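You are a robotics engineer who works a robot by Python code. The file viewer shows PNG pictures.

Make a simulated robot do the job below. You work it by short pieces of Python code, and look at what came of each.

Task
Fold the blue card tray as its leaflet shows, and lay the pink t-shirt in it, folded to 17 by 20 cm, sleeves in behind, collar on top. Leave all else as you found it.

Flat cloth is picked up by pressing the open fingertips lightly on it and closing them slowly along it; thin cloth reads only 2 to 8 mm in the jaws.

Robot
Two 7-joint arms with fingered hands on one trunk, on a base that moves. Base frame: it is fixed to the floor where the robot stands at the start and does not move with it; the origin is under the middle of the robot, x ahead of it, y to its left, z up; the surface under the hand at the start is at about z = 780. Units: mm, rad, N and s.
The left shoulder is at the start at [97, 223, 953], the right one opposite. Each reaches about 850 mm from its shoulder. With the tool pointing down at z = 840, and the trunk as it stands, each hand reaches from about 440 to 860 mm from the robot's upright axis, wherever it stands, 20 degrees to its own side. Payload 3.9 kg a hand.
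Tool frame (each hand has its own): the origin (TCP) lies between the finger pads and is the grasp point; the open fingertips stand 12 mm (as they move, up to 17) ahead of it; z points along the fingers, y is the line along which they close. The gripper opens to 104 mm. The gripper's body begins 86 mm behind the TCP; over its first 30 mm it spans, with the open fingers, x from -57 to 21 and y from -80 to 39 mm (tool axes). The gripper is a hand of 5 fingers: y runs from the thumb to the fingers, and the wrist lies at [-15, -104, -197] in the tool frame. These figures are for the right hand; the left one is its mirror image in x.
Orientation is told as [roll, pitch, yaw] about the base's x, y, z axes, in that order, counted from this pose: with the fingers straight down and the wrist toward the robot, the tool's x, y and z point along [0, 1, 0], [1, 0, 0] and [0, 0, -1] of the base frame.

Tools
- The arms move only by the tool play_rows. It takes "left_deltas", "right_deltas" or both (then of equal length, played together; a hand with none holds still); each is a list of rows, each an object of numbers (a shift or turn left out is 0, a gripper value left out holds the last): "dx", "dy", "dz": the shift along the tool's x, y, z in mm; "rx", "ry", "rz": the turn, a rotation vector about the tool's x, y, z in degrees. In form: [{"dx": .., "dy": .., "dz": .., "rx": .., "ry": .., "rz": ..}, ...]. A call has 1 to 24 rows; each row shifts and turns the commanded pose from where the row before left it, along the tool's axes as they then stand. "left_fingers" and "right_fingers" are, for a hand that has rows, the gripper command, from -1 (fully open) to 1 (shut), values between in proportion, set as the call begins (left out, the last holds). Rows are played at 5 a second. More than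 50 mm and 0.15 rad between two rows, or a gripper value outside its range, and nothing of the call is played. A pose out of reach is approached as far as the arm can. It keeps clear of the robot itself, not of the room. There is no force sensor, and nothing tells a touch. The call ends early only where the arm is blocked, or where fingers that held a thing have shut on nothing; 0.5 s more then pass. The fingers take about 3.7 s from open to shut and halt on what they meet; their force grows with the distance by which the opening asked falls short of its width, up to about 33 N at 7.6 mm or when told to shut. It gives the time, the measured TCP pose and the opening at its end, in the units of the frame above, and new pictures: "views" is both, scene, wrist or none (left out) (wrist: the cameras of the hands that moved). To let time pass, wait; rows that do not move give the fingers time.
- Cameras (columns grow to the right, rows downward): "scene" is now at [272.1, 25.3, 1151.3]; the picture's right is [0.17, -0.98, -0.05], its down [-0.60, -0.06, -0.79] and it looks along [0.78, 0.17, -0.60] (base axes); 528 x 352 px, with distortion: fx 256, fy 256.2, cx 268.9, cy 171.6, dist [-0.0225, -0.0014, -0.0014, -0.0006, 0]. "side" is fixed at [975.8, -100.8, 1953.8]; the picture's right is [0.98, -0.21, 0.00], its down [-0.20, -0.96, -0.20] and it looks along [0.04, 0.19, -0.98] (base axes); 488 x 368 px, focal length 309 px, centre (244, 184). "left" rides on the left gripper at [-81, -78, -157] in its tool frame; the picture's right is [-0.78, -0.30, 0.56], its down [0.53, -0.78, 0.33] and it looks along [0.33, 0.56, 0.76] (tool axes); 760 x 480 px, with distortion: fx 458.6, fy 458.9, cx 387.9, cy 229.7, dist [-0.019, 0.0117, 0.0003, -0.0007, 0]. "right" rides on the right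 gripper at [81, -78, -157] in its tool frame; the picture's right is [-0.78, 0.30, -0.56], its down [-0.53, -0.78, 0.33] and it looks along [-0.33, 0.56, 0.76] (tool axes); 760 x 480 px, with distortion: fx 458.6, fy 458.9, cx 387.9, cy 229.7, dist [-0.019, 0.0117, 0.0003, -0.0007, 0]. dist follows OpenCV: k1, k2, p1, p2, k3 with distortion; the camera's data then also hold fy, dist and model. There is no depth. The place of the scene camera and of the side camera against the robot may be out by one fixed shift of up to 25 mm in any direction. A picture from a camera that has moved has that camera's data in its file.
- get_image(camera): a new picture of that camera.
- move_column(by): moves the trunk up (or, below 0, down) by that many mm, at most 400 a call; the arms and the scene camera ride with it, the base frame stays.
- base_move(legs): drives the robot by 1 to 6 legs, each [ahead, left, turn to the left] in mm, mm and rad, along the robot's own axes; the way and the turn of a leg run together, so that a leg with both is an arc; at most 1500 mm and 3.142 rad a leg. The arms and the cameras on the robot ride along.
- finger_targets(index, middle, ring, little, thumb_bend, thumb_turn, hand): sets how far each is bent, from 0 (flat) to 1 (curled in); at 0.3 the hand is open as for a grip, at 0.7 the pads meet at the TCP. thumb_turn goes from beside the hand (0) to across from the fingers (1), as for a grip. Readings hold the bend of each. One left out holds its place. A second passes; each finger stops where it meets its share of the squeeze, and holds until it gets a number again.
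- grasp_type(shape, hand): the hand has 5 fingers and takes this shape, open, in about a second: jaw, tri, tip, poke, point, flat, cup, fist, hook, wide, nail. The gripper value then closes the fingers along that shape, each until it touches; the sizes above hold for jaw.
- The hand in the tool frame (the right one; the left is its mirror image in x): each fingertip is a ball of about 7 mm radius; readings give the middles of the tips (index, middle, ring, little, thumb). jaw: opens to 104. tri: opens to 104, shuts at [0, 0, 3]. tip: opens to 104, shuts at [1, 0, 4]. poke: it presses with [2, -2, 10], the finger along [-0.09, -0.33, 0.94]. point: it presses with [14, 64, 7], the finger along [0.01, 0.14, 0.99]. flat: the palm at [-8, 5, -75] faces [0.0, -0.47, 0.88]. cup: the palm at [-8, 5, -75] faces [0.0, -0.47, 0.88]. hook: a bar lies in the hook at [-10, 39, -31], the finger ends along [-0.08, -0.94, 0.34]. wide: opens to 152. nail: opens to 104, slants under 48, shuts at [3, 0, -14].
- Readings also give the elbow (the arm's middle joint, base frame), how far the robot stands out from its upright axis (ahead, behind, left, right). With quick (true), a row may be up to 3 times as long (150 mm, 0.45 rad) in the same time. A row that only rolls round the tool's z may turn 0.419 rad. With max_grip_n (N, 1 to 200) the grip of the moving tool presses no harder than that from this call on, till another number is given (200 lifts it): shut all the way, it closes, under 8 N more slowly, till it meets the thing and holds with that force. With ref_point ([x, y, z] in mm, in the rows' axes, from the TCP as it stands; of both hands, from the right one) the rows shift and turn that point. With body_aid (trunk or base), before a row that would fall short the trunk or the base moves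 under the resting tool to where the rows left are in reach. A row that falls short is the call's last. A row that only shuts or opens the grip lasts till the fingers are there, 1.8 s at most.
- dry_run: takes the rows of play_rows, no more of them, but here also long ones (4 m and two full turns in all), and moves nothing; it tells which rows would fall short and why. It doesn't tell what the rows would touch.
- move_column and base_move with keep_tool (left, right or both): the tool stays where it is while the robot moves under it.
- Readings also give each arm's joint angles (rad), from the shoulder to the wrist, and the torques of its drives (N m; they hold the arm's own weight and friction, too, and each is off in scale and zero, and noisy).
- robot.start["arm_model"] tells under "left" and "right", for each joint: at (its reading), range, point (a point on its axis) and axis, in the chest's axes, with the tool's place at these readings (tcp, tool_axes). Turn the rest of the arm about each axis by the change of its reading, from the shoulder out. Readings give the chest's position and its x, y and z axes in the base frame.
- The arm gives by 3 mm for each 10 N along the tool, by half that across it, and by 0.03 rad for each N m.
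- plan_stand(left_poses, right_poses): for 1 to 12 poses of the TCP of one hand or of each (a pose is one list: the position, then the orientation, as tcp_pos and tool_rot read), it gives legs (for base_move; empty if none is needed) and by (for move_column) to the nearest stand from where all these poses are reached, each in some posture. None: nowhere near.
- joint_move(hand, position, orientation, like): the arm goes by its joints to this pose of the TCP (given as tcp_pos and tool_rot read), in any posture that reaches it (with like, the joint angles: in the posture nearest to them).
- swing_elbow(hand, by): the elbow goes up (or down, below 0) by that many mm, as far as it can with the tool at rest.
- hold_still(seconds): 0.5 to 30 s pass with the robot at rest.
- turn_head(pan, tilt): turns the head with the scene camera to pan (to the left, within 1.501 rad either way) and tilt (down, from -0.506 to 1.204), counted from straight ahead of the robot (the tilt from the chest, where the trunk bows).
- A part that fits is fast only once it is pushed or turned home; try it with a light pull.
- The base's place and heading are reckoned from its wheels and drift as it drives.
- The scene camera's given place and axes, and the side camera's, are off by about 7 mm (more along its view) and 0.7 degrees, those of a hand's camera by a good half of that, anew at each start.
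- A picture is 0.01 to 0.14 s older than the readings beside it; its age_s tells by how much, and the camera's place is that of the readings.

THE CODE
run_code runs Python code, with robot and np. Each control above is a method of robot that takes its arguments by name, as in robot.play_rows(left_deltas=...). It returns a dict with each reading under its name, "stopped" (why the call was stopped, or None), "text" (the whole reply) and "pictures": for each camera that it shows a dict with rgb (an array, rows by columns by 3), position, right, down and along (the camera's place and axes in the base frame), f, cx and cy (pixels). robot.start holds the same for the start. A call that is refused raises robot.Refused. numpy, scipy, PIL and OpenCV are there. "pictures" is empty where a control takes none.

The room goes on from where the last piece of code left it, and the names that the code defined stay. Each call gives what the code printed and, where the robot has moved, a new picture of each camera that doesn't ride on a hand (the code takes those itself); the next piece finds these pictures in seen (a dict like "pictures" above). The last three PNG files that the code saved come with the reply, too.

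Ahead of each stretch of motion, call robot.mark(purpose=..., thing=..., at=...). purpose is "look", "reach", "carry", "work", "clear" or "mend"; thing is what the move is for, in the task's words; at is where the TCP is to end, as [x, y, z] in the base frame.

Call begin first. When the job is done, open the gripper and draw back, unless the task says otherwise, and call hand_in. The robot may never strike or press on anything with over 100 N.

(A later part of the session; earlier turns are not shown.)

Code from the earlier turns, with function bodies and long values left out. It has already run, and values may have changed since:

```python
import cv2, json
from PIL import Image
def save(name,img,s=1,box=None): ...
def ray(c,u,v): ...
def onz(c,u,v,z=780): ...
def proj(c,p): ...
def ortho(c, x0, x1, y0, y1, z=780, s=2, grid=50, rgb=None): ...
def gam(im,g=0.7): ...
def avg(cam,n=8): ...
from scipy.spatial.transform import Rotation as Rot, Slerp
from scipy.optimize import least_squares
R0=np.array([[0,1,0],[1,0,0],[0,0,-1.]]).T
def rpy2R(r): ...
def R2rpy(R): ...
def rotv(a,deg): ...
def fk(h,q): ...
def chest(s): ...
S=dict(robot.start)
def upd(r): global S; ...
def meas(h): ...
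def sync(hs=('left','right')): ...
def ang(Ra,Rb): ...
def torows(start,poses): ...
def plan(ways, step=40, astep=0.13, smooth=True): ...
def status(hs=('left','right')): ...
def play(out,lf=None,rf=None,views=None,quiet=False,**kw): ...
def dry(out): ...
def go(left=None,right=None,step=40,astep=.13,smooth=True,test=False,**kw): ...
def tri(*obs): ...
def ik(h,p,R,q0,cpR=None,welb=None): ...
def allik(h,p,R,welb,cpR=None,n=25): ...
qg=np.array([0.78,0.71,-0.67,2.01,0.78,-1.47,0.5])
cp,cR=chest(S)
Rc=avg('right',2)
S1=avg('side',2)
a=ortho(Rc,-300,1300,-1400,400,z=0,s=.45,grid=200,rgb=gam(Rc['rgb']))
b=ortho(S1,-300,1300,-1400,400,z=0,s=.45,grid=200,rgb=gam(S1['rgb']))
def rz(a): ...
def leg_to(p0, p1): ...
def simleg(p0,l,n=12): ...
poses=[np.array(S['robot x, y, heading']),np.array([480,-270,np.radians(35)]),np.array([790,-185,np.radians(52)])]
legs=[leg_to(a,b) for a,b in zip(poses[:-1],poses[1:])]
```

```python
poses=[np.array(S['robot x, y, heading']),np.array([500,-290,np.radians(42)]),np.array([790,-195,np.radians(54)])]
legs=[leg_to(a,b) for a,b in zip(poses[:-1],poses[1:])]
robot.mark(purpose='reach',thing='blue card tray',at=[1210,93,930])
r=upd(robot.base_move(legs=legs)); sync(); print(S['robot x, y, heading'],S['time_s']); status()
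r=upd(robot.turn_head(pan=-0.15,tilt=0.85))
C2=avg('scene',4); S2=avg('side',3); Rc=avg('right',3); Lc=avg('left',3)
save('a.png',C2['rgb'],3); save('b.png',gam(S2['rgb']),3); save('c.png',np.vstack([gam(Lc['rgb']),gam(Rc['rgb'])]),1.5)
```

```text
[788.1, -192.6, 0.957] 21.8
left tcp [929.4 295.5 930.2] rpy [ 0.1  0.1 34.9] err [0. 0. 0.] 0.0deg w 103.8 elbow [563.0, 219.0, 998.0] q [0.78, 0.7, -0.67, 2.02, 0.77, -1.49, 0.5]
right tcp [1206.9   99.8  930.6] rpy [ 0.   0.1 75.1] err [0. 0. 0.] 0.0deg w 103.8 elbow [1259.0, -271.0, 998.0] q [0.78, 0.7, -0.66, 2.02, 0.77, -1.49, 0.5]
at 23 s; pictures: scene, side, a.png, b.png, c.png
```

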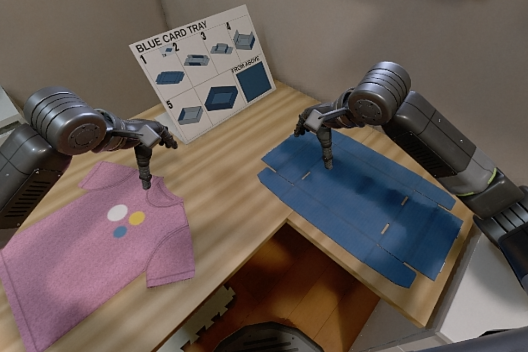

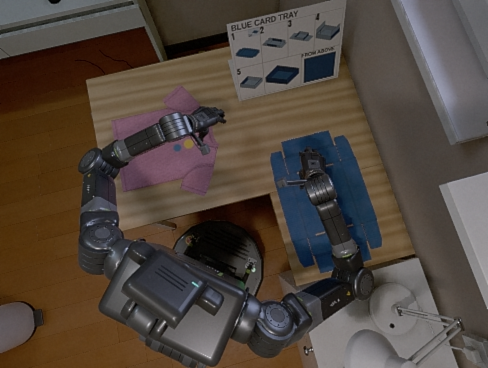

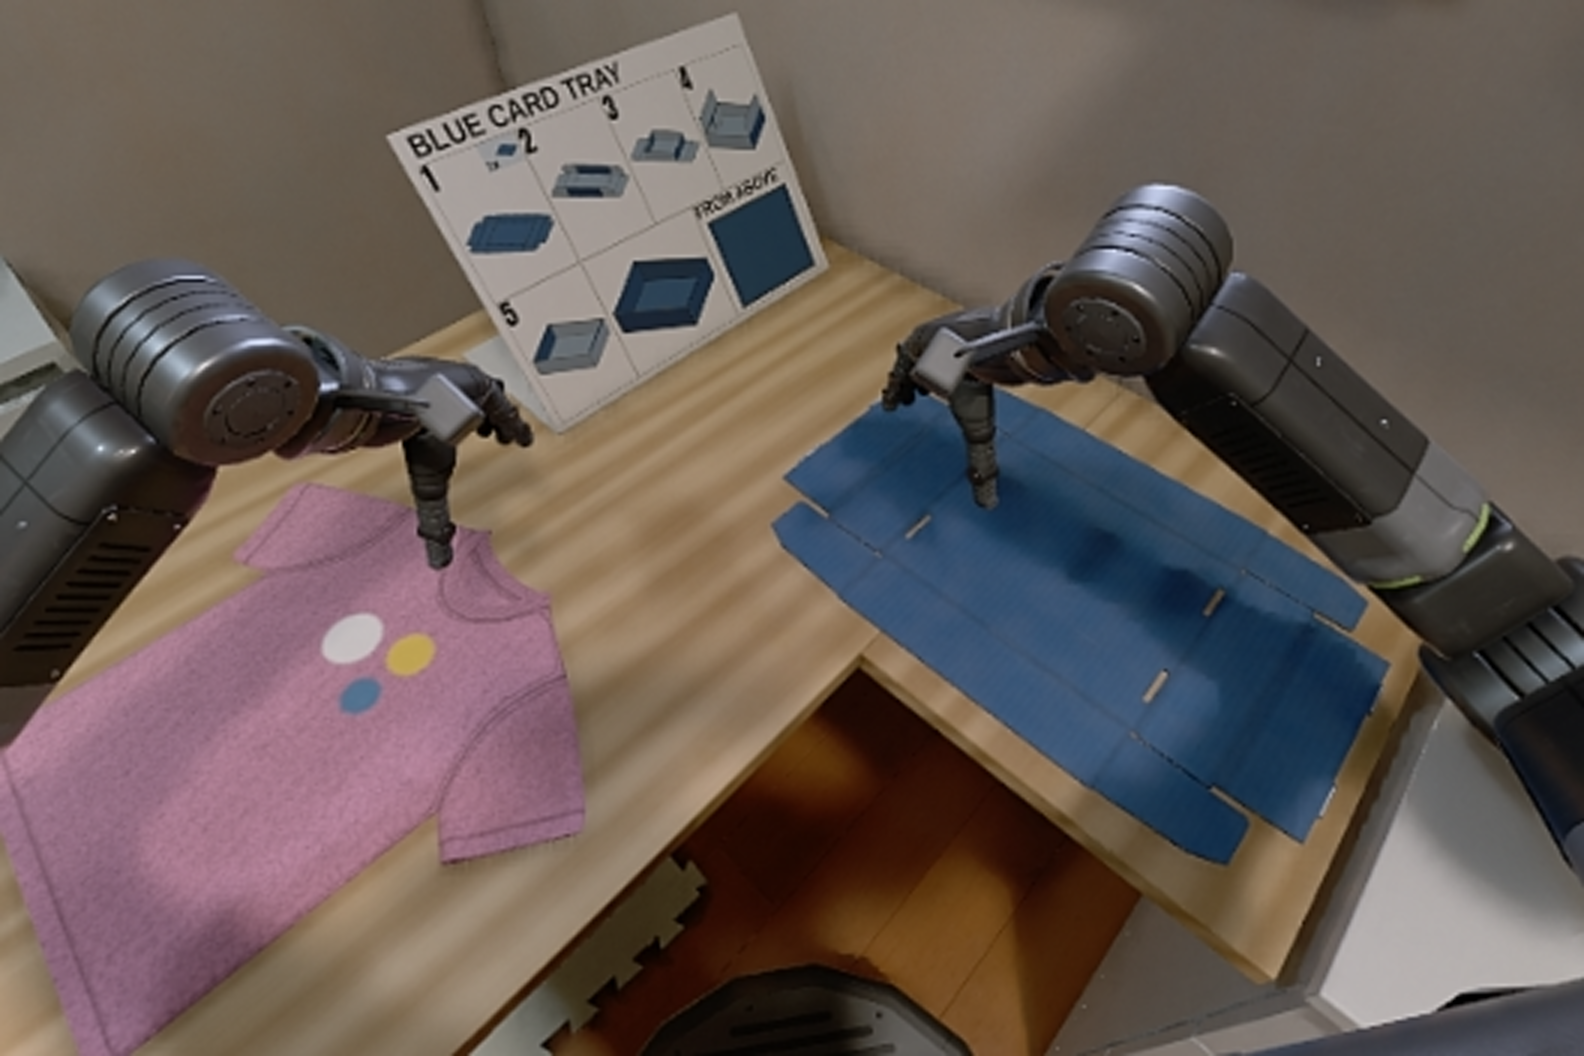

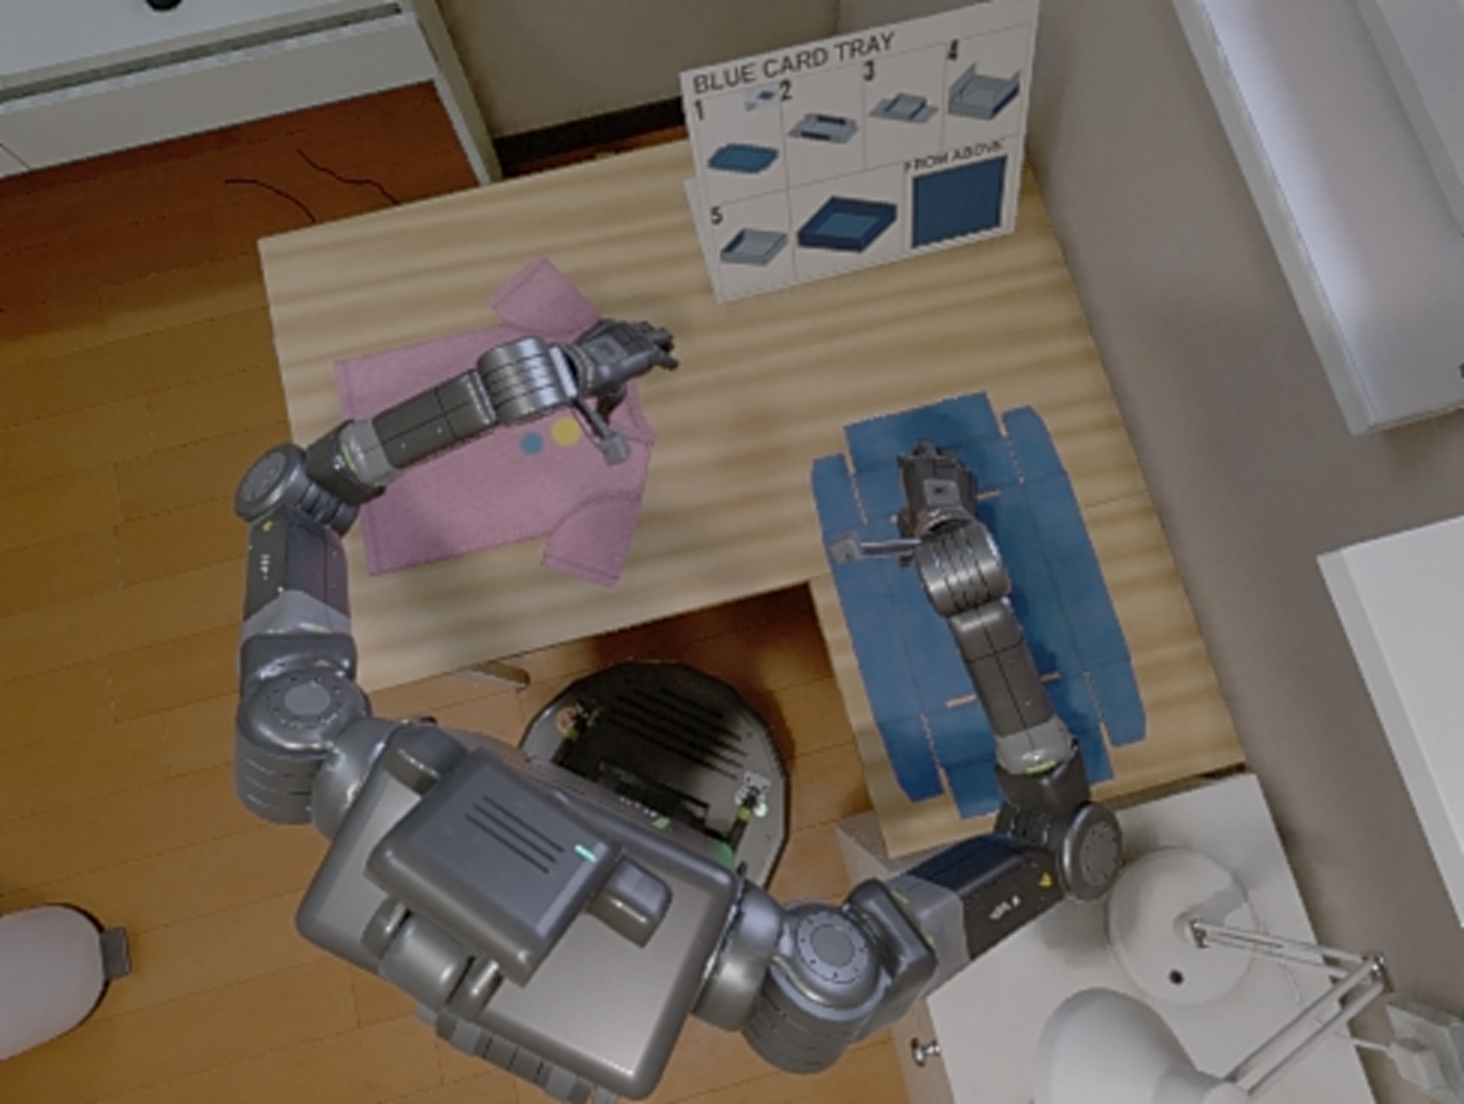

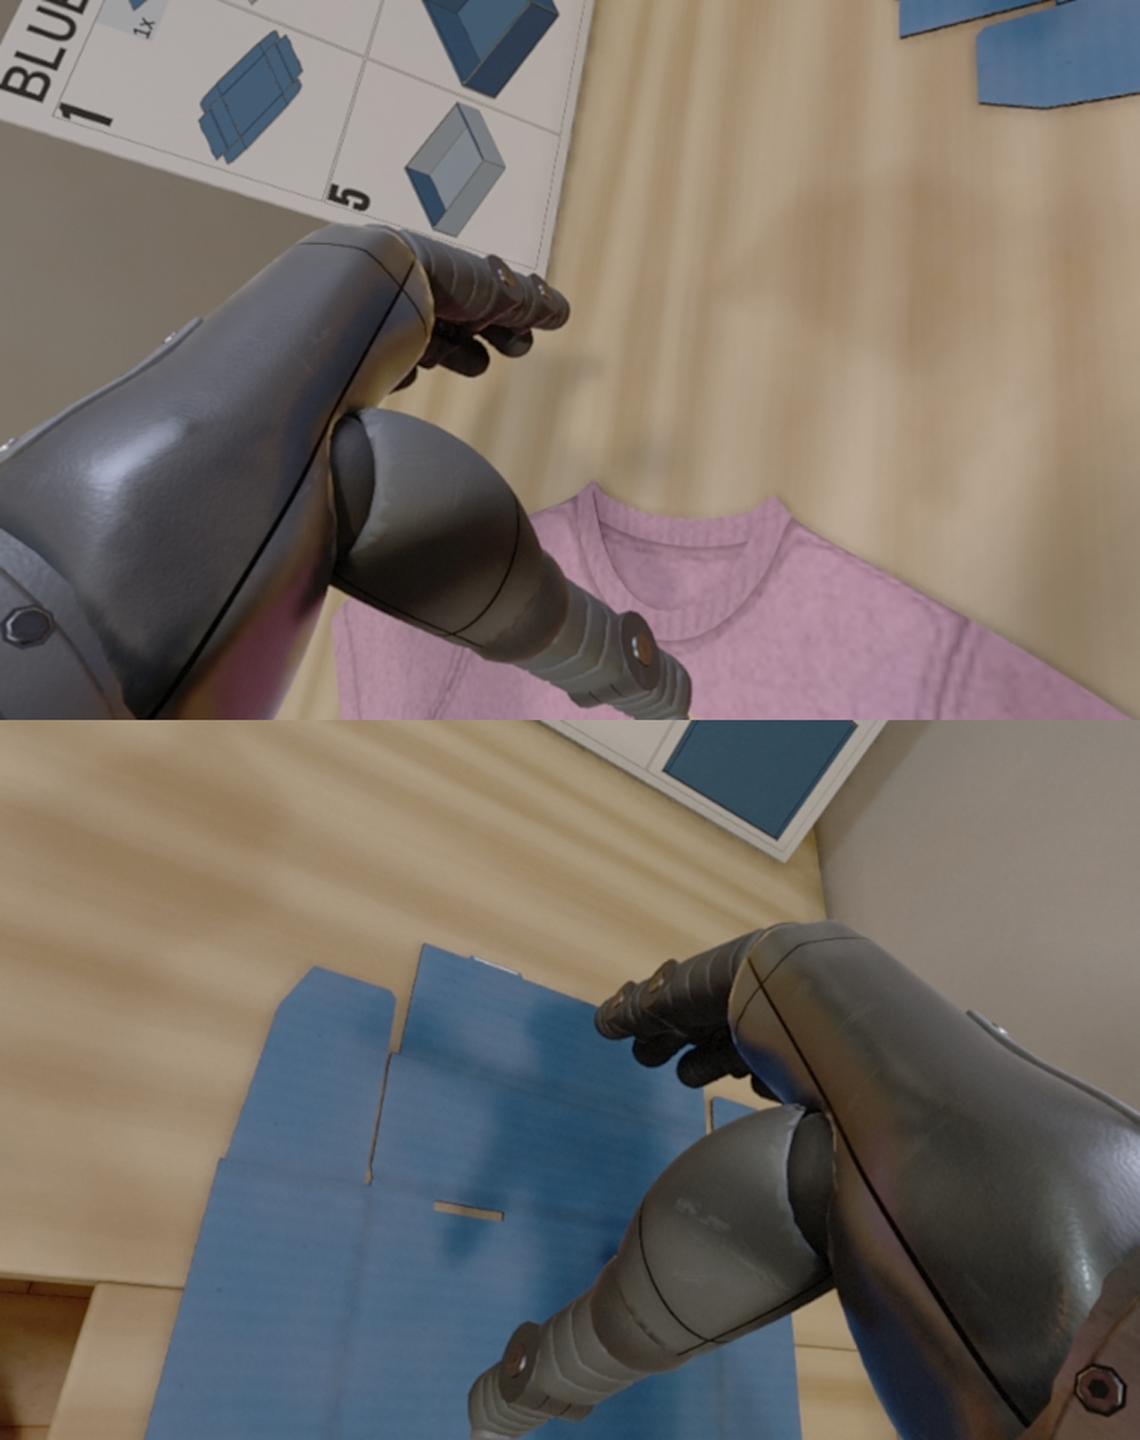

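```python
C2=avg('scene',12)
src=np.float32([[388,133],[737,12],[829,268],[561,433]])/3-.33; W,H=1500,1150
Hm=cv2.getPerspectiveTransform(src,np.float32([[0,0],[W,0],[W,H],[0,H]]))
Image.fromarray(cv2.warpPerspective(gam(C2['rgb']),Hm,(W,H),flags=cv2.INTER_LANCZOS4)).save('a.png')
save('b.png',ortho(Rc,1100,1520,-60,330,z=782,s=3.4,rgb=gam(Rc['rgb']),grid=50))
save('c.png',ortho(C2,1050,1550,-300,350,z=782,s=2.2,rgb=gam(C2['rgb']),grid=50))
print(C2['position'],Rc['position'])
```

```text
[ 866.3 -115.1 1357.3] [1108.7   46.9 1089.5]
at 23 s; pictures: a.png, b.png, c.png
```

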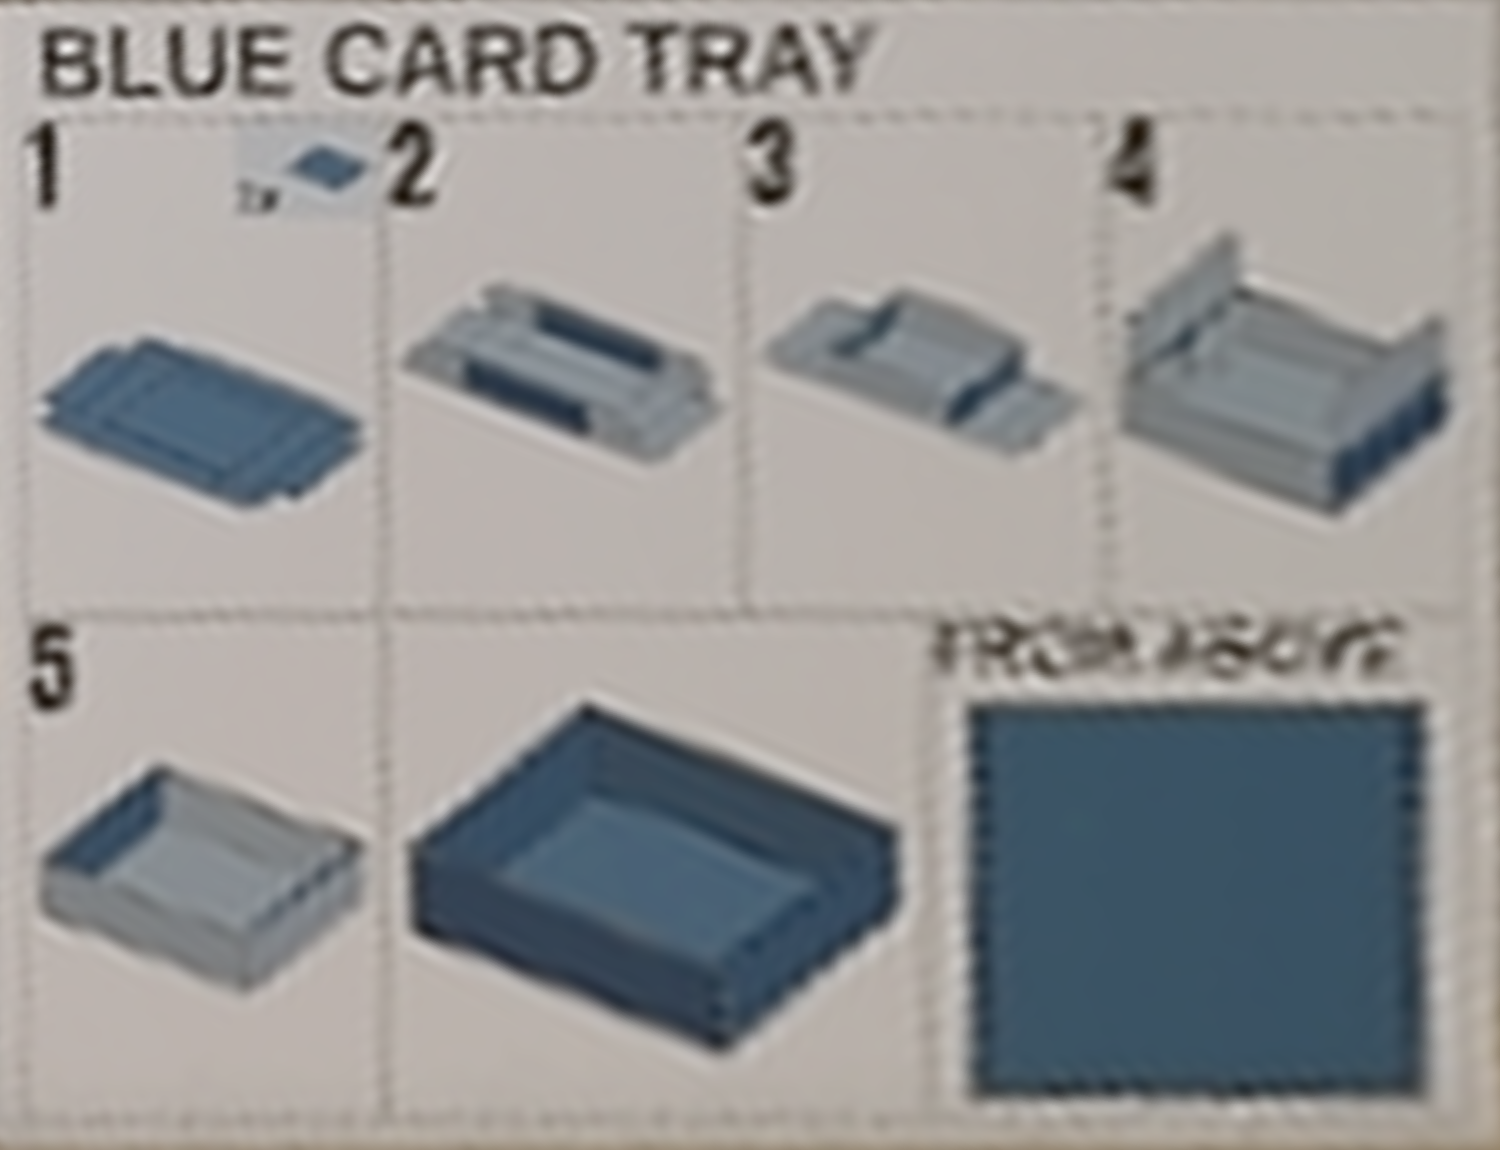

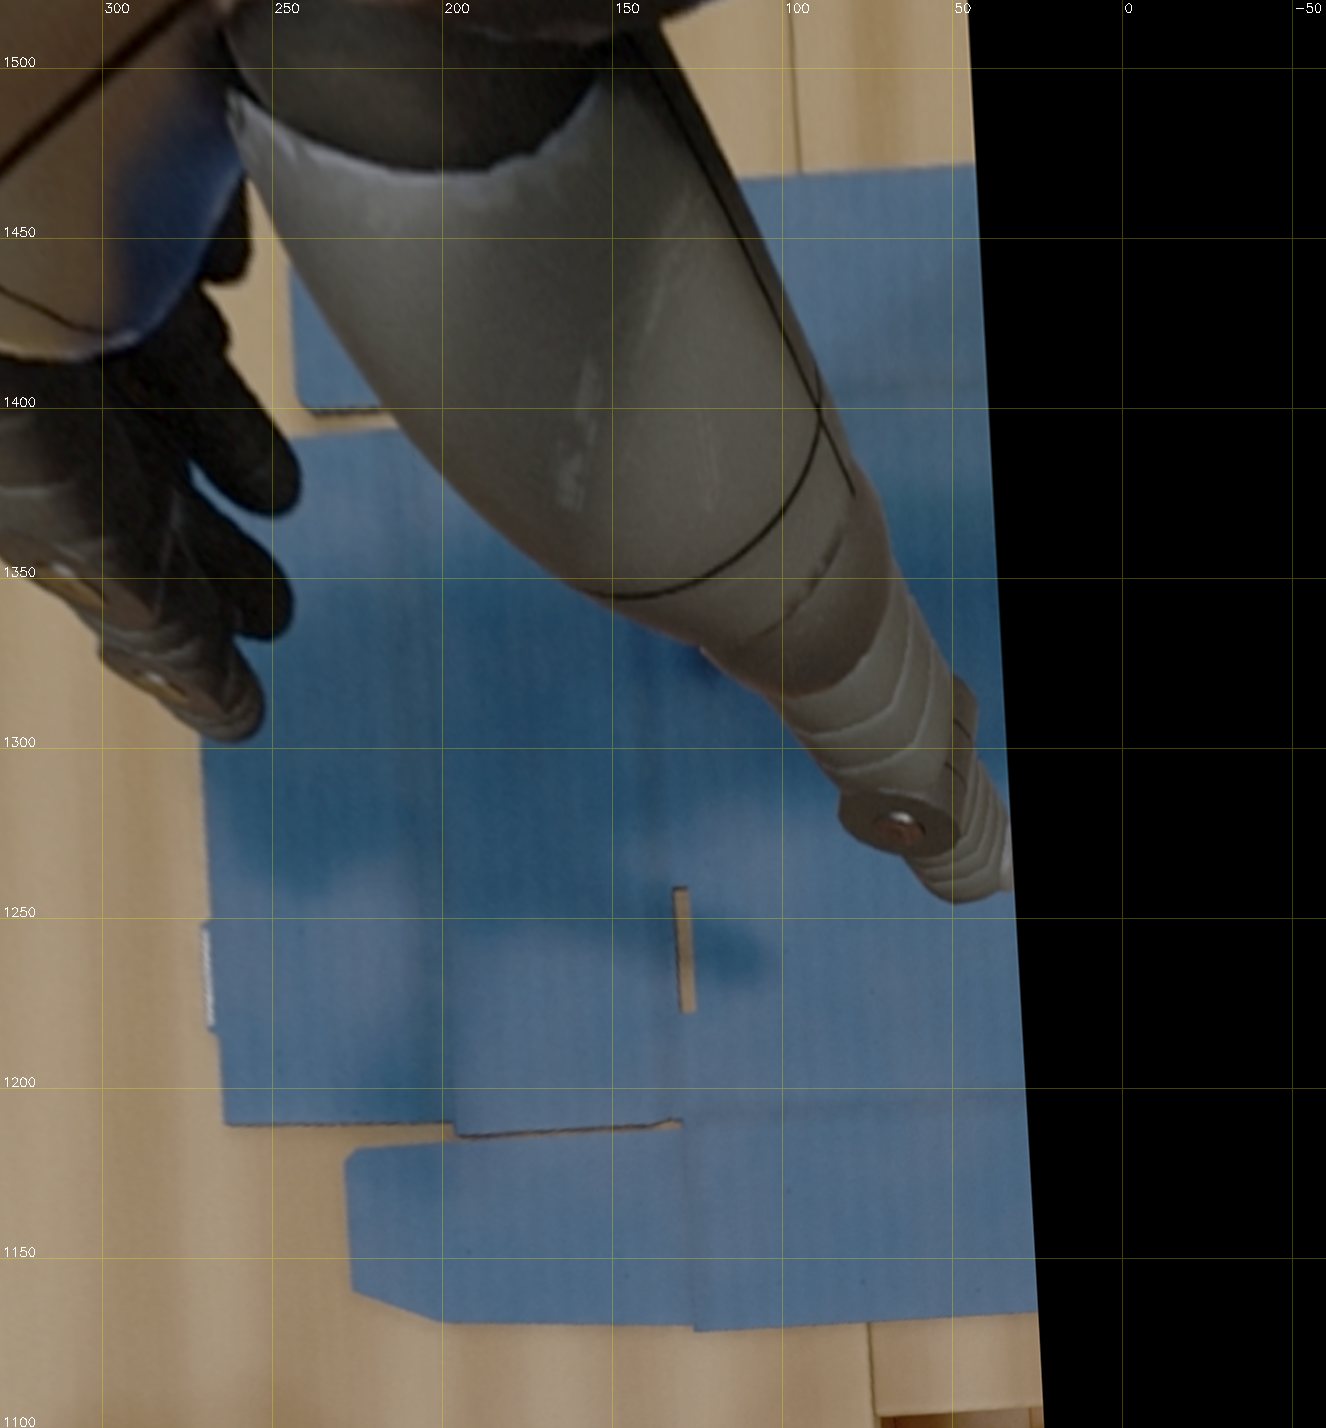

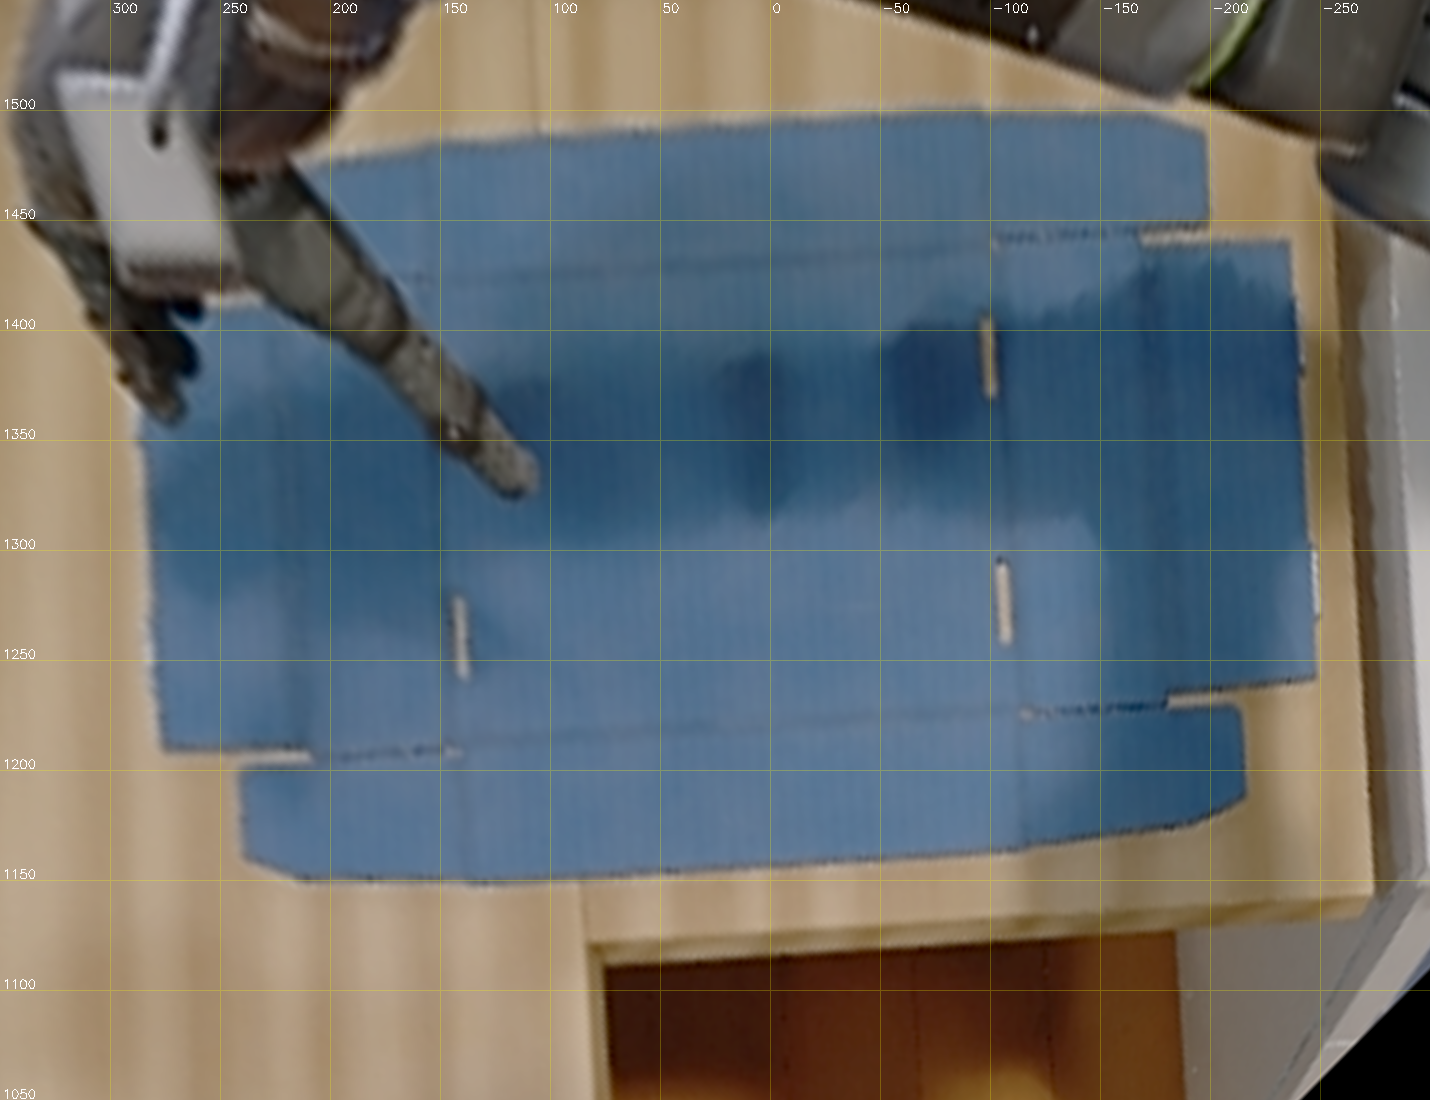

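```python
def tipsW(h,s=None):
    s=s or S; p=np.array(s[h+'_tcp_pos']); R=rpy2R(s[h+'_tool_rot']); return p+np.array(s[h+'_fingertips'])@R.T
def mark(im,uv,s,off=(0,0),col=(255,0,0),r=3):
    for u,v in np.atleast_2d(uv):
        if abs(u)<5000 and abs(v)<5000: cv2.circle(im,(int(round((u-off[0]+.5)*s)),int(round((v-off[1]+.5)*s))),int(r),col,1)
def crop(c,box,s,g=.6): return np.ascontiguousarray(cv2.resize(gam(c['rgb'],g)[box[1]:box[3],box[0]:box[2]],None,fx=s,fy=s,interpolation=cv2.INTER_CUBIC))
ims=[]
for h,c,box in(('left',Lc,(250,130,490,480)),('right',Rc,(290,130,530,480))):
    im=crop(c,box,3,.5); uv,z=proj(c,tipsW(h))
    for k in range(5): mark(im,uv[k],3,box[:2],r=7*458.6/z[k]*3)
    ims.append(im)
Image.fromarray(np.hstack(ims)).save('a.png')
ims=[]
for h,box in(('left',(120,110,190,200)),('right',(280,95,350,185))):
    im=crop(C2,box,10,.5); uv,z=proj(C2,tipsW(h))
    for k in range(5): mark(im,uv[k],10,box[:2],r=7*256/z[k]*10)
    ims.append(im)
Image.fromarray(np.hstack(ims)).save('b.png')
```

```text
at 23 s; pictures: a.png, b.png
```

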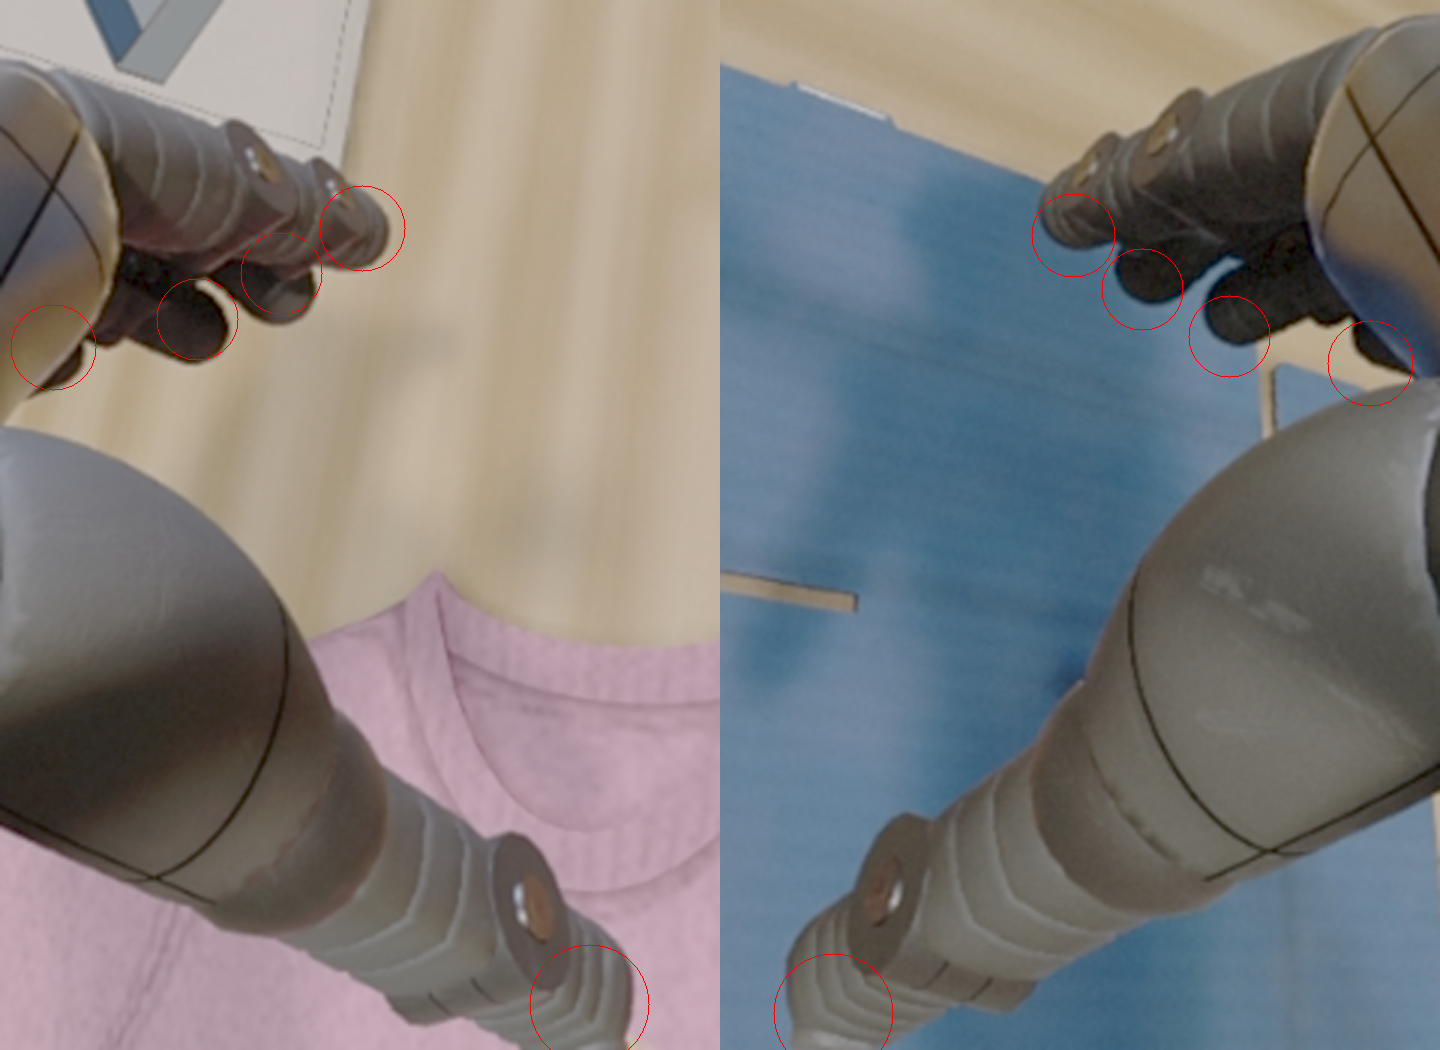

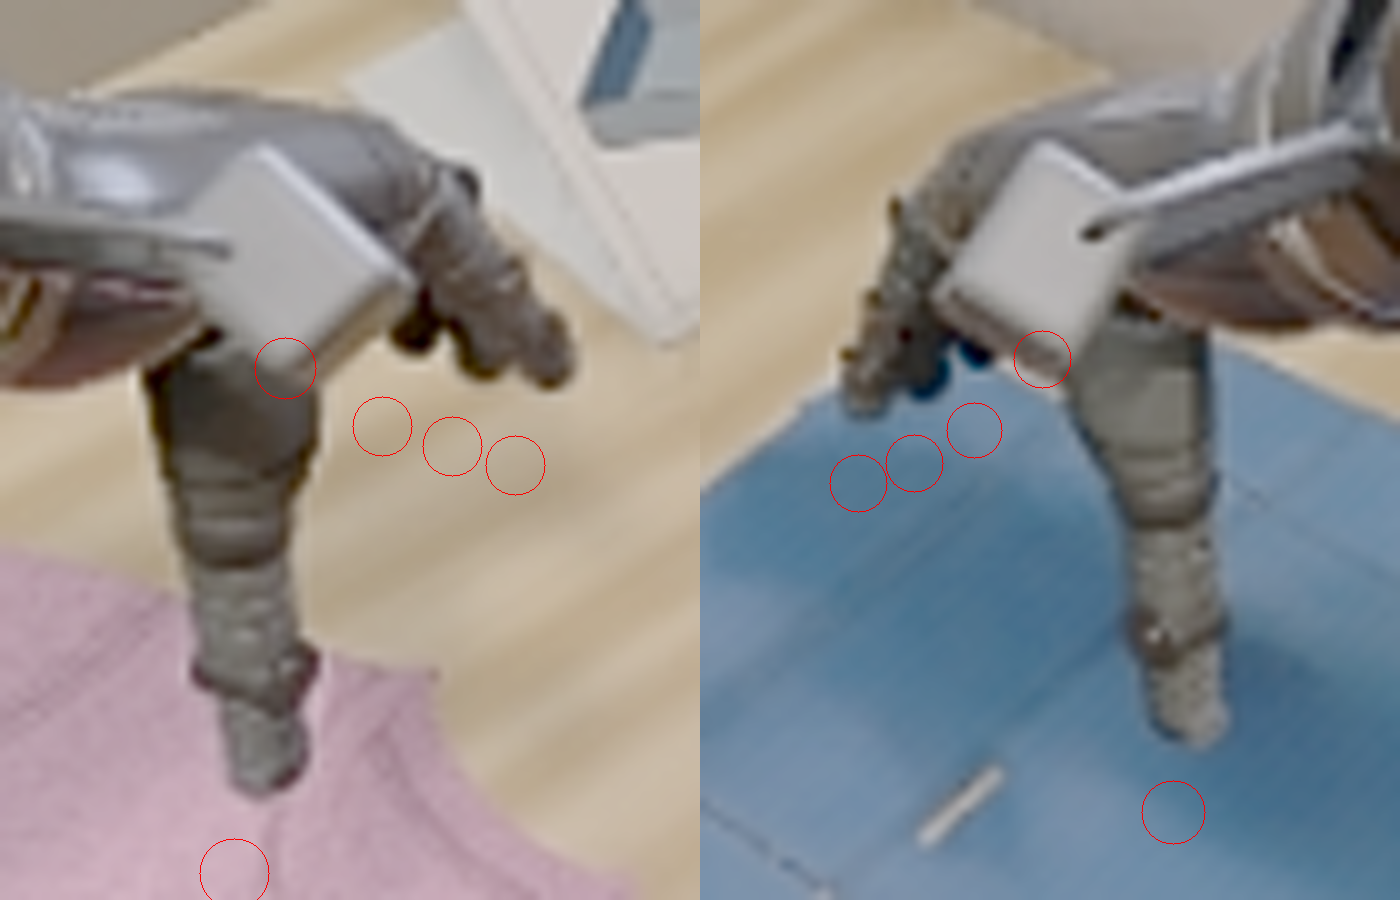

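```python
OFF={k:np.zeros(6) for k in('scene','left','right','side')}
def cal(c,name,off=None):
    o=OFF[name] if off is None else off
    c=dict(c)
    if 'raw' not in c: c['raw']=(np.array(c['position'],float),np.array([c['right'],c['down'],c['along']],float).T)
    p,R=c['raw']; R2=R@Rot.from_rotvec(np.radians(o[3:])).as_matrix()
    c['position']=p+R@o[:3]; c['right'],c['down'],c['along']=R2.T; return c
G=dict(A=105.5,B=127.,H=63.,E=100.,EI=3.5,HO=63.,TS=7.,HI=60.,AI=102.,AI2=100.,S0=37.,S1=74.,SB0=118.,SB1=123.)
def flat_edges(G):
    A,B,H,E,EI,HO,TS,HI=[G[k] for k in'A B H E EI HO TS HI'.split()]; e=[]; b0=B-EI; L=B+HO+TS+HI
    for sa in(1,-1):
        for sb in(1,-1):
            seg=[((A+H,0),(A+H,b0-3)),((A+H-2,b0+4),(A+56,b0+72)),((A+42,b0+E),(A+8,b0+E)),((A+55,b0+77),(A+45.5,b0+E-3)),
                 ((G['AI'],B+HO+TS+2),(G['AI2'],L-2)),((G['AI2']-3,L),(75,L)),((35,L),(0,L))]
            for p,q in seg:
                p=np.array(p)*[sa,sb]; q=np.array(q)*[sa,sb]; e.append((p,q))
    return e
def blueness(rgb):
    f=rgb.astype(np.float32); return (f[...,2]-f[...,0])/(f.sum(2)+20)
def T2W(pose,ab,z):
    ab=np.atleast_2d(ab); xy=np.array(pose[:2])+ab[:,:2]@rz(pose[2]).T
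    return np.c_[xy,(z+ab[:,2]) if ab.shape[1]>2 else np.full(len(xy),z)]
def samp(im,uv): return cv2.remap(im,uv[None,:,0].astype(np.float32),uv[None,:,1].astype(np.float32),cv2.INTER_LINEAR,borderValue=np.nan)[0]
def edge_obs(c,pose,z,G,rngmm=8):
    bl=blueness(c['rgb']); f=c['rgb'].astype(np.float32); dif=f[...,2]-f[...,0]; obs=[]
    for k,(p,q) in enumerate(flat_edges(G)):
        d=(q-p); n=np.array([d[1],-d[0]])/np.linalg.norm(d); m=(p+q)/2
        if k%7==4: n*=np.sign(n[0]*m[0])
        else: n*=np.sign(n@m)
        if k%7==4: continue
        for t in np.linspace(0,1,max(2,int(np.linalg.norm(d)/9))):
            s=np.linspace(-rngmm,rngmm,61); uv,zz=proj(c,T2W(pose,p+d*t+s[:,None]*n,z))
            v=samp(bl,uv); w=samp(dif,uv)
            if np.isnan(v).any() or zz.min()<0: continue
            if v[:8].mean()>.07 and v[-8:].mean()<-.07:
                mid=(w[:8].mean()+w[-8:].mean())/2; i=np.argmax(w<mid)
                if i>0: a=(w[i-1]-mid)/(w[i-1]-w[i]); obs.append((k,t,uv[i-1]+a*(uv[i]-uv[i-1])))
    return obs
NOM={'right':np.array([[5.5,59,3],[-11,59.3,3.7],[-27.8,59.6,0.1],[-43,57,-19],[0.3,-59.4,1.8]])}; NOM['left']=NOM['right']*[-1,1,1]
def tw(h,k): p,R=meas(h); return p+R@NOM[h][k]
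cams={'scene':C2,'left':Lc,'right':Rc,'side':S2}
cu=lambda x,y,s,box,o=0:np.array([(x-o)/s+box[0]-.5,y/s+box[1]-.5])
tipobs=[('left',tw('left',k),cu(*uv,3,(250,130))) for k,uv in((0,(350,230)),(1,(277,288)),(2,(193,326)),(4,(585,1015)))]
tipobs+=[('right',tw('right',k),cu(*uv,3,(290,130),720)) for k,uv in((0,(1076,211)),(1,(1152,268)),(2,(1241,310)),(4,(835,1000)))]
tipobs+=[('scene',tw('left',k),cu(*uv,10,(120,110))) for k,uv in((0,(549,362)),(1,(483,352)),(2,(415,326)),(4,(262,768)))]
tipobs+=[('scene',tw('right',k),cu(*uv,10,(280,95),700)) for k,uv in((0,(864,392)),(1,(922,374)),(4,(1194,716)))]
init={'scene':(1324,20,np.radians(3.5)),'right':(1301,10,np.radians(3.3)),'left':(1301,10,np.radians(3.3)),'side':(1315,14,np.radians(2.6))}
EO={n:edge_obs(c,init[n],782,G,10) for n,c in cams.items()}; print({n:len(o) for n,o in EO.items()})
# shared points (collar tips, leaflet corners)
pt={'collarL':dict(left=(594/1.5,481/1.5)),'collarR':dict(left=(775/1.5,494/1.5),scene=(551/3,592/3)),
    'leafBL':dict(left=(545/1.5,283/1.5),scene=(561/3,433/3)),'leafBR':dict(right=(787/1.5,(861-720)/1.5),scene=(829/3,268/3))}
pt['collarL']['scene']=(491/3,532/3)
gk=['A','B','E','HI']
def unpack(x):
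    off={n:x[6*i:6*i+6] for i,n in enumerate(cams)}; pose=x[24:27]; z=x[27]; g=dict(G); g.update(dict(zip(gk,x[28:32]))); return off,pose,z,g,x[32:].reshape(-1,3)
def res(x):
    off,pose,z,g,PP=unpack(x); cc={n:cal(c,n,off[n]) for n,c in cams.items()}; r=[]; ed=flat_edges(g)
    for n,ob in EO.items():
        if not ob: continue
        a=proj(cc[n],T2W(pose,np.array([ed[k][0] for k,t,u in ob]),z))[0]; b=proj(cc[n],T2W(pose,np.array([ed[k][1] for k,t,u in ob]),z))[0]
        m=proj(cc[n],T2W(pose,np.array([ed[k][0]*(1-t)+ed[k][1]*t for k,t,u in ob]),z))[0]
        u=np.array([o[2] for o in ob]); d=b-a; d/=np.linalg.norm(d,axis=1)[:,None]; r.append((d[:,0]*(u-m)[:,1]-d[:,1]*(u-m)[:,0])/1.0)
    for n,p,uv in tipobs: r.append((proj(cc[n],p)[0][0]-uv)/(.6 if n=='scene' else (1.5 if uv[1]<400 else 4)))
    for P3,(k,o) in zip(PP,pt.items()):
        for n,uv in o.items(): r.append((proj(cc[n],P3)[0][0]-(np.array(uv)-.3))/(.6 if n=='scene' else 1))
        r.append([(P3[2]-z-2)/4])
    for n in cams: r.append(off[n]/({'scene':[15]*3+[.5]*3,'side':[15]*3+[1]*3}.get(n,[2.2]*3+[.25]*3)))
    r.append([(z-782)/3]); r.append([(g['B']-127)/2,(g['A']-105.5)/2])
    return np.concatenate(r)
x0=np.r_[np.zeros(24),1303,10,.055,782,[G[k] for k in gk],np.array([onz(C2,*o['scene'],782) for o in pt.values()]).ravel()]
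sol=least_squares(res,x0,loss='soft_l1'); off,TP,ZT,g,PP=unpack(sol.x)
for n in off: print(n,np.round(off[n],2).tolist())
print(TP[:2],np.degrees(TP[2]),ZT,{k:round(g[k],1) for k in gk},PP,np.sqrt(np.mean(sol.fun**2)))
print(np.round(np.sqrt(np.diag(np.linalg.inv(sol.jac.T@sol.jac)))[24:28],2).tolist())
```

```text
{'scene': 105, 'left': 9, 'right': 36, 'side': 110}
scene [-4.97, 27.49, -4.74, 0.56, 0.09, -0.17]
left [1.1, -0.96, -1.47, 0.09, 0.07, 0.16]
right [-0.17, 2.91, 1.89, -0.09, -0.23, 0.01]
side [-8.46, 5.25, -0.66, -0.26, -0.09, -0.7]
[1304.2    8. ] 3.458525689161276 779.7105350143999 {'A': np.float64(105.2), 'B': np.float64(127.2), 'E': np.float64(101.4), 'HI': np.float64(62.3)} [[ 942.5  395.4  781.1]
 [ 948.1  296.3  782.1]
 [1060.6  461.2  782.1]
 [1483.4  492.7  782.3]] 0.3483511838251125
[1.74, 1.22, 0.0, 1.8]
at 23 s; pictures: none, as the robot has not moved
```

```python
for n in OFF: OFF[n]=off[n].copy()
G.update(dict(A=105.2,B=127.2,E=101.,HI=61.5))
def Ryp(yaw,pitch=0,roll=0):
    # yaw: heading of tool y; pitch>0: fingers point forward; roll>0: fingers point to the left
    return rotv([0,0,1],yaw)@rotv([0,1,0],-pitch)@rotv([1,0,0],roll)@R0
def standchest(x,y,hd,col=200):
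    t=col/200; cx=61.5+(-18-61.5)*t; cz=965+212.8*t; bow=18.07+(2.2-18.07)*t
    Rz=rotv([0,0,1],hd); return np.array([x,y,0])+Rz@[cx,0,cz], Rz@rotv([0,1,0],bow)
LAMP=np.array([1208,-425.])
def lampclear(pts):
    seg=np.vstack([np.linspace(pts[i],pts[j],8) for i,j in((1,3),(3,4),(4,5))])
    dh=np.maximum(np.linalg.norm(seg[:,:2]-LAMP,axis=1)-72,0); dz=np.maximum(np.maximum(1145-seg[:,2],seg[:,2]-1280),0)
    return np.hypot(dh,dz).min()-62
def evalops(stand,tp,ops,welb=990,verbose=True):
    cpR=standchest(*stand); out=[]
    for name,h,a,b,z,yaw,pit in ops:
        p=T2W((tp[0],tp[1],np.radians(tp[2])),[a,b],z)[0]
        q,e,pts=ik(h,p,Ryp(tp[2]+yaw,pit),qg,cpR,welb)
        if verbose: print('  %-10s %-5s err %3.0f q4 %.2f q6 %.2f q2 %.2f elbow %s lamp %.0f'%(name,h,e,q[3],q[5],q[1],pts[3].round(),lampclear(pts)))
ops=[('holdL','left',0,20,790,-20,0),('holdR','right',0,-20,790,70,0),('far','right',150,-30,790,10,0),('near','left',-150,30,790,0,0),
     ('earFL','right',115,200,820,50,0),('earFR','right',115,-200,820,50,0),('earNL','left',-115,200,820,0,0),('earNR','left',-115,-200,820,-30,0),
     ('endL','right',0,240,790,80,0),('lockL','right',0,125,810,90,0),('lockL','left',0,125,810,-75,0),('endR','right',0,-240,790,85,0),('lockR','right',0,-125,810,90,0),('lockR','left',0,-125,810,-80,0)]
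for stand,tp in(((788,-193,54.8,200),(1200,130,20)),((840,-135,50,200),(1225,160,30)),((840,-135,50,130),(1240,180,38))):
    print(stand,tp); evalops(stand,tp,ops)
```

```text
(788, -193, 54.8, 200) (1200, 130, 20)
  holdL      left  err   0 q4 1.15 q6 -0.96 q2 0.01 elbow [786. 162. 990.] lamp 490
  holdR      right err   0 q4 1.74 q6 -0.96 q2 0.76 elbow [1254. -295.  990.] lamp 42
  far        right err   0 q4 1.32 q6 -1.26 q2 0.54 elbow [1237. -213.  990.] lamp 71
  near       left  err   0 q4 1.89 q6 -1.19 q2 0.40 elbow [671. 215. 989.] lamp 464
  earFL      right err   0 q4 0.35 q6 -0.85 q2 -0.19 elbow [1103.  -24. 1060.] lamp 120
  earFR      right err   0 q4 1.71 q6 -1.05 q2 0.94 elbow [1237. -400.  990.] lamp 19
  earNL      left  err   0 q4 1.64 q6 -1.08 q2 0.54 elbow [621. 220. 990.] lamp 565
  earNR      left  err   0 q4 1.59 q6 -1.16 q2 -0.15 elbow [825. 124. 990.] lamp 280
  endL       right err   0 q4 0.57 q6 -0.98 q2 -0.25 elbow [1069.  -36. 1012.] lamp 120
  lockL      right err   0 q4 1.22 q6 -1.06 q2 0.32 elbow [1202. -148.  990.] lamp 98
  lockL      left  err  13 q4 0.14 q6 -1.39 q2 -0.25 elbow [ 866.  148. 1089.] lamp 528
  endR       right err   0 q4 1.88 q6 -1.09 q2 0.97 elbow [1200. -469.  990.] lamp 20
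  lockR      right err   0 q4 1.82 q6 -1.09 q2 0.92 elbow [1244. -379.  990.] lamp 21
  lockR      left  err  10 q4 0.57 q6 -1.06 q2 -0.38 elbow [ 893.   97. 1072.] lamp 420
(840, -135, 50, 200) (1225, 160, 30)
  holdL      left  err   0 q4 1.49 q6 -1.04 q2 0.20 elbow [818. 256. 990.] lamp 496
  holdR      right err   0 q4 1.75 q6 -0.95 q2 0.72 elbow [1296. -259.  990.] lamp 53
  far        right err   0 q4 1.35 q6 -1.19 q2 0.48 elbow [1279. -172.  990.] lamp 85
  near       left  err   0 q4 2.07 q6 -1.45 q2 0.39 elbow [762. 280. 989.] lamp 437
  earFL      right err   0 q4 0.71 q6 -1.03 q2 -0.26 elbow [1126.   -2. 1006.] lamp 109
  earFR      right err   0 q4 1.58 q6 -1.07 q2 0.87 elbow [1287. -332.  990.] lamp 29
  earNL      left  err   0 q4 2.05 q6 -1.23 q2 0.75 elbow [630. 286. 990.] lamp 555
  earNR      left  err   0 q4 1.58 q6 -1.28 q2 -0.20 elbow [913. 163. 990.] lamp 271
  endL       right err   0 q4 0.89 q6 -1.00 q2 -0.11 elbow [1157.  -28.  990.] lamp 109
  lockL      right err   0 q4 1.33 q6 -1.08 q2 0.29 elbow [1251. -116.  990.] lamp 102
  lockL      left  err   0 q4 1.10 q6 -1.36 q2 0.21 elbow [811. 259. 990.] lamp 555
  endR       right err   0 q4 1.72 q6 -1.20 q2 0.97 elbow [1258. -402.  990.] lamp 15
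  lockR      right err   0 q4 1.74 q6 -1.17 q2 0.87 elbow [1288. -327.  990.] lamp 31
  lockR      left  err   0 q4 0.89 q6 -1.27 q2 -0.32 elbow [929. 133. 990.] lamp 452
(840, -135, 50, 130) (1240, 180, 38)
  holdL      left  err   0 q4 1.65 q6 -1.17 q2 0.24 elbow [853. 313. 989.] lamp 497
  holdR      right err   0 q4 1.82 q6 -0.94 q2 0.83 elbow [1352. -229.  989.] lamp 89
  far        right err   0 q4 1.43 q6 -1.18 q2 0.56 elbow [1335. -141.  989.] lamp 109
  near       left  err   0 q4 2.17 q6 -1.68 q2 0.25 elbow [849. 315. 989.] lamp 415
  earFL      right err   0 q4 0.94 q6 -1.06 q2 0.02 elbow [1232.    2.  990.] lamp 118
  earFR      right err   0 q4 1.50 q6 -1.07 q2 0.99 elbow [1349. -290.  989.] lamp 70
  earNL      left  err   0 q4 2.28 q6 -1.44 q2 0.81 elbow [665. 350. 989.] lamp 558
  earNR      left  err   0 q4 1.53 q6 -1.38 q2 -0.31 elbow [976. 185. 990.] lamp 271
  endL       right err   0 q4 1.15 q6 -0.95 q2 0.06 elbow [1242.   -6.  989.] lamp 118
  lockL      right err   0 q4 1.45 q6 -1.05 q2 0.39 elbow [1311.  -88.  989.] lamp 117
  lockL      left  err   0 q4 1.42 q6 -1.14 q2 0.45 elbow [786. 340. 989.] lamp 558
  endR       right err   0 q4 1.66 q6 -1.23 q2 1.16 elbow [1329. -363.  989.] lamp 52
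  lockR      right err   0 q4 1.72 q6 -1.19 q2 0.99 elbow [1349. -291.  989.] lamp 70
  lockR      left  err   0 q4 1.03 q6 -1.09 q2 -0.18 elbow [953. 223. 989.] lamp 473
at 23 s; pictures: none, as the robot has not moved
```

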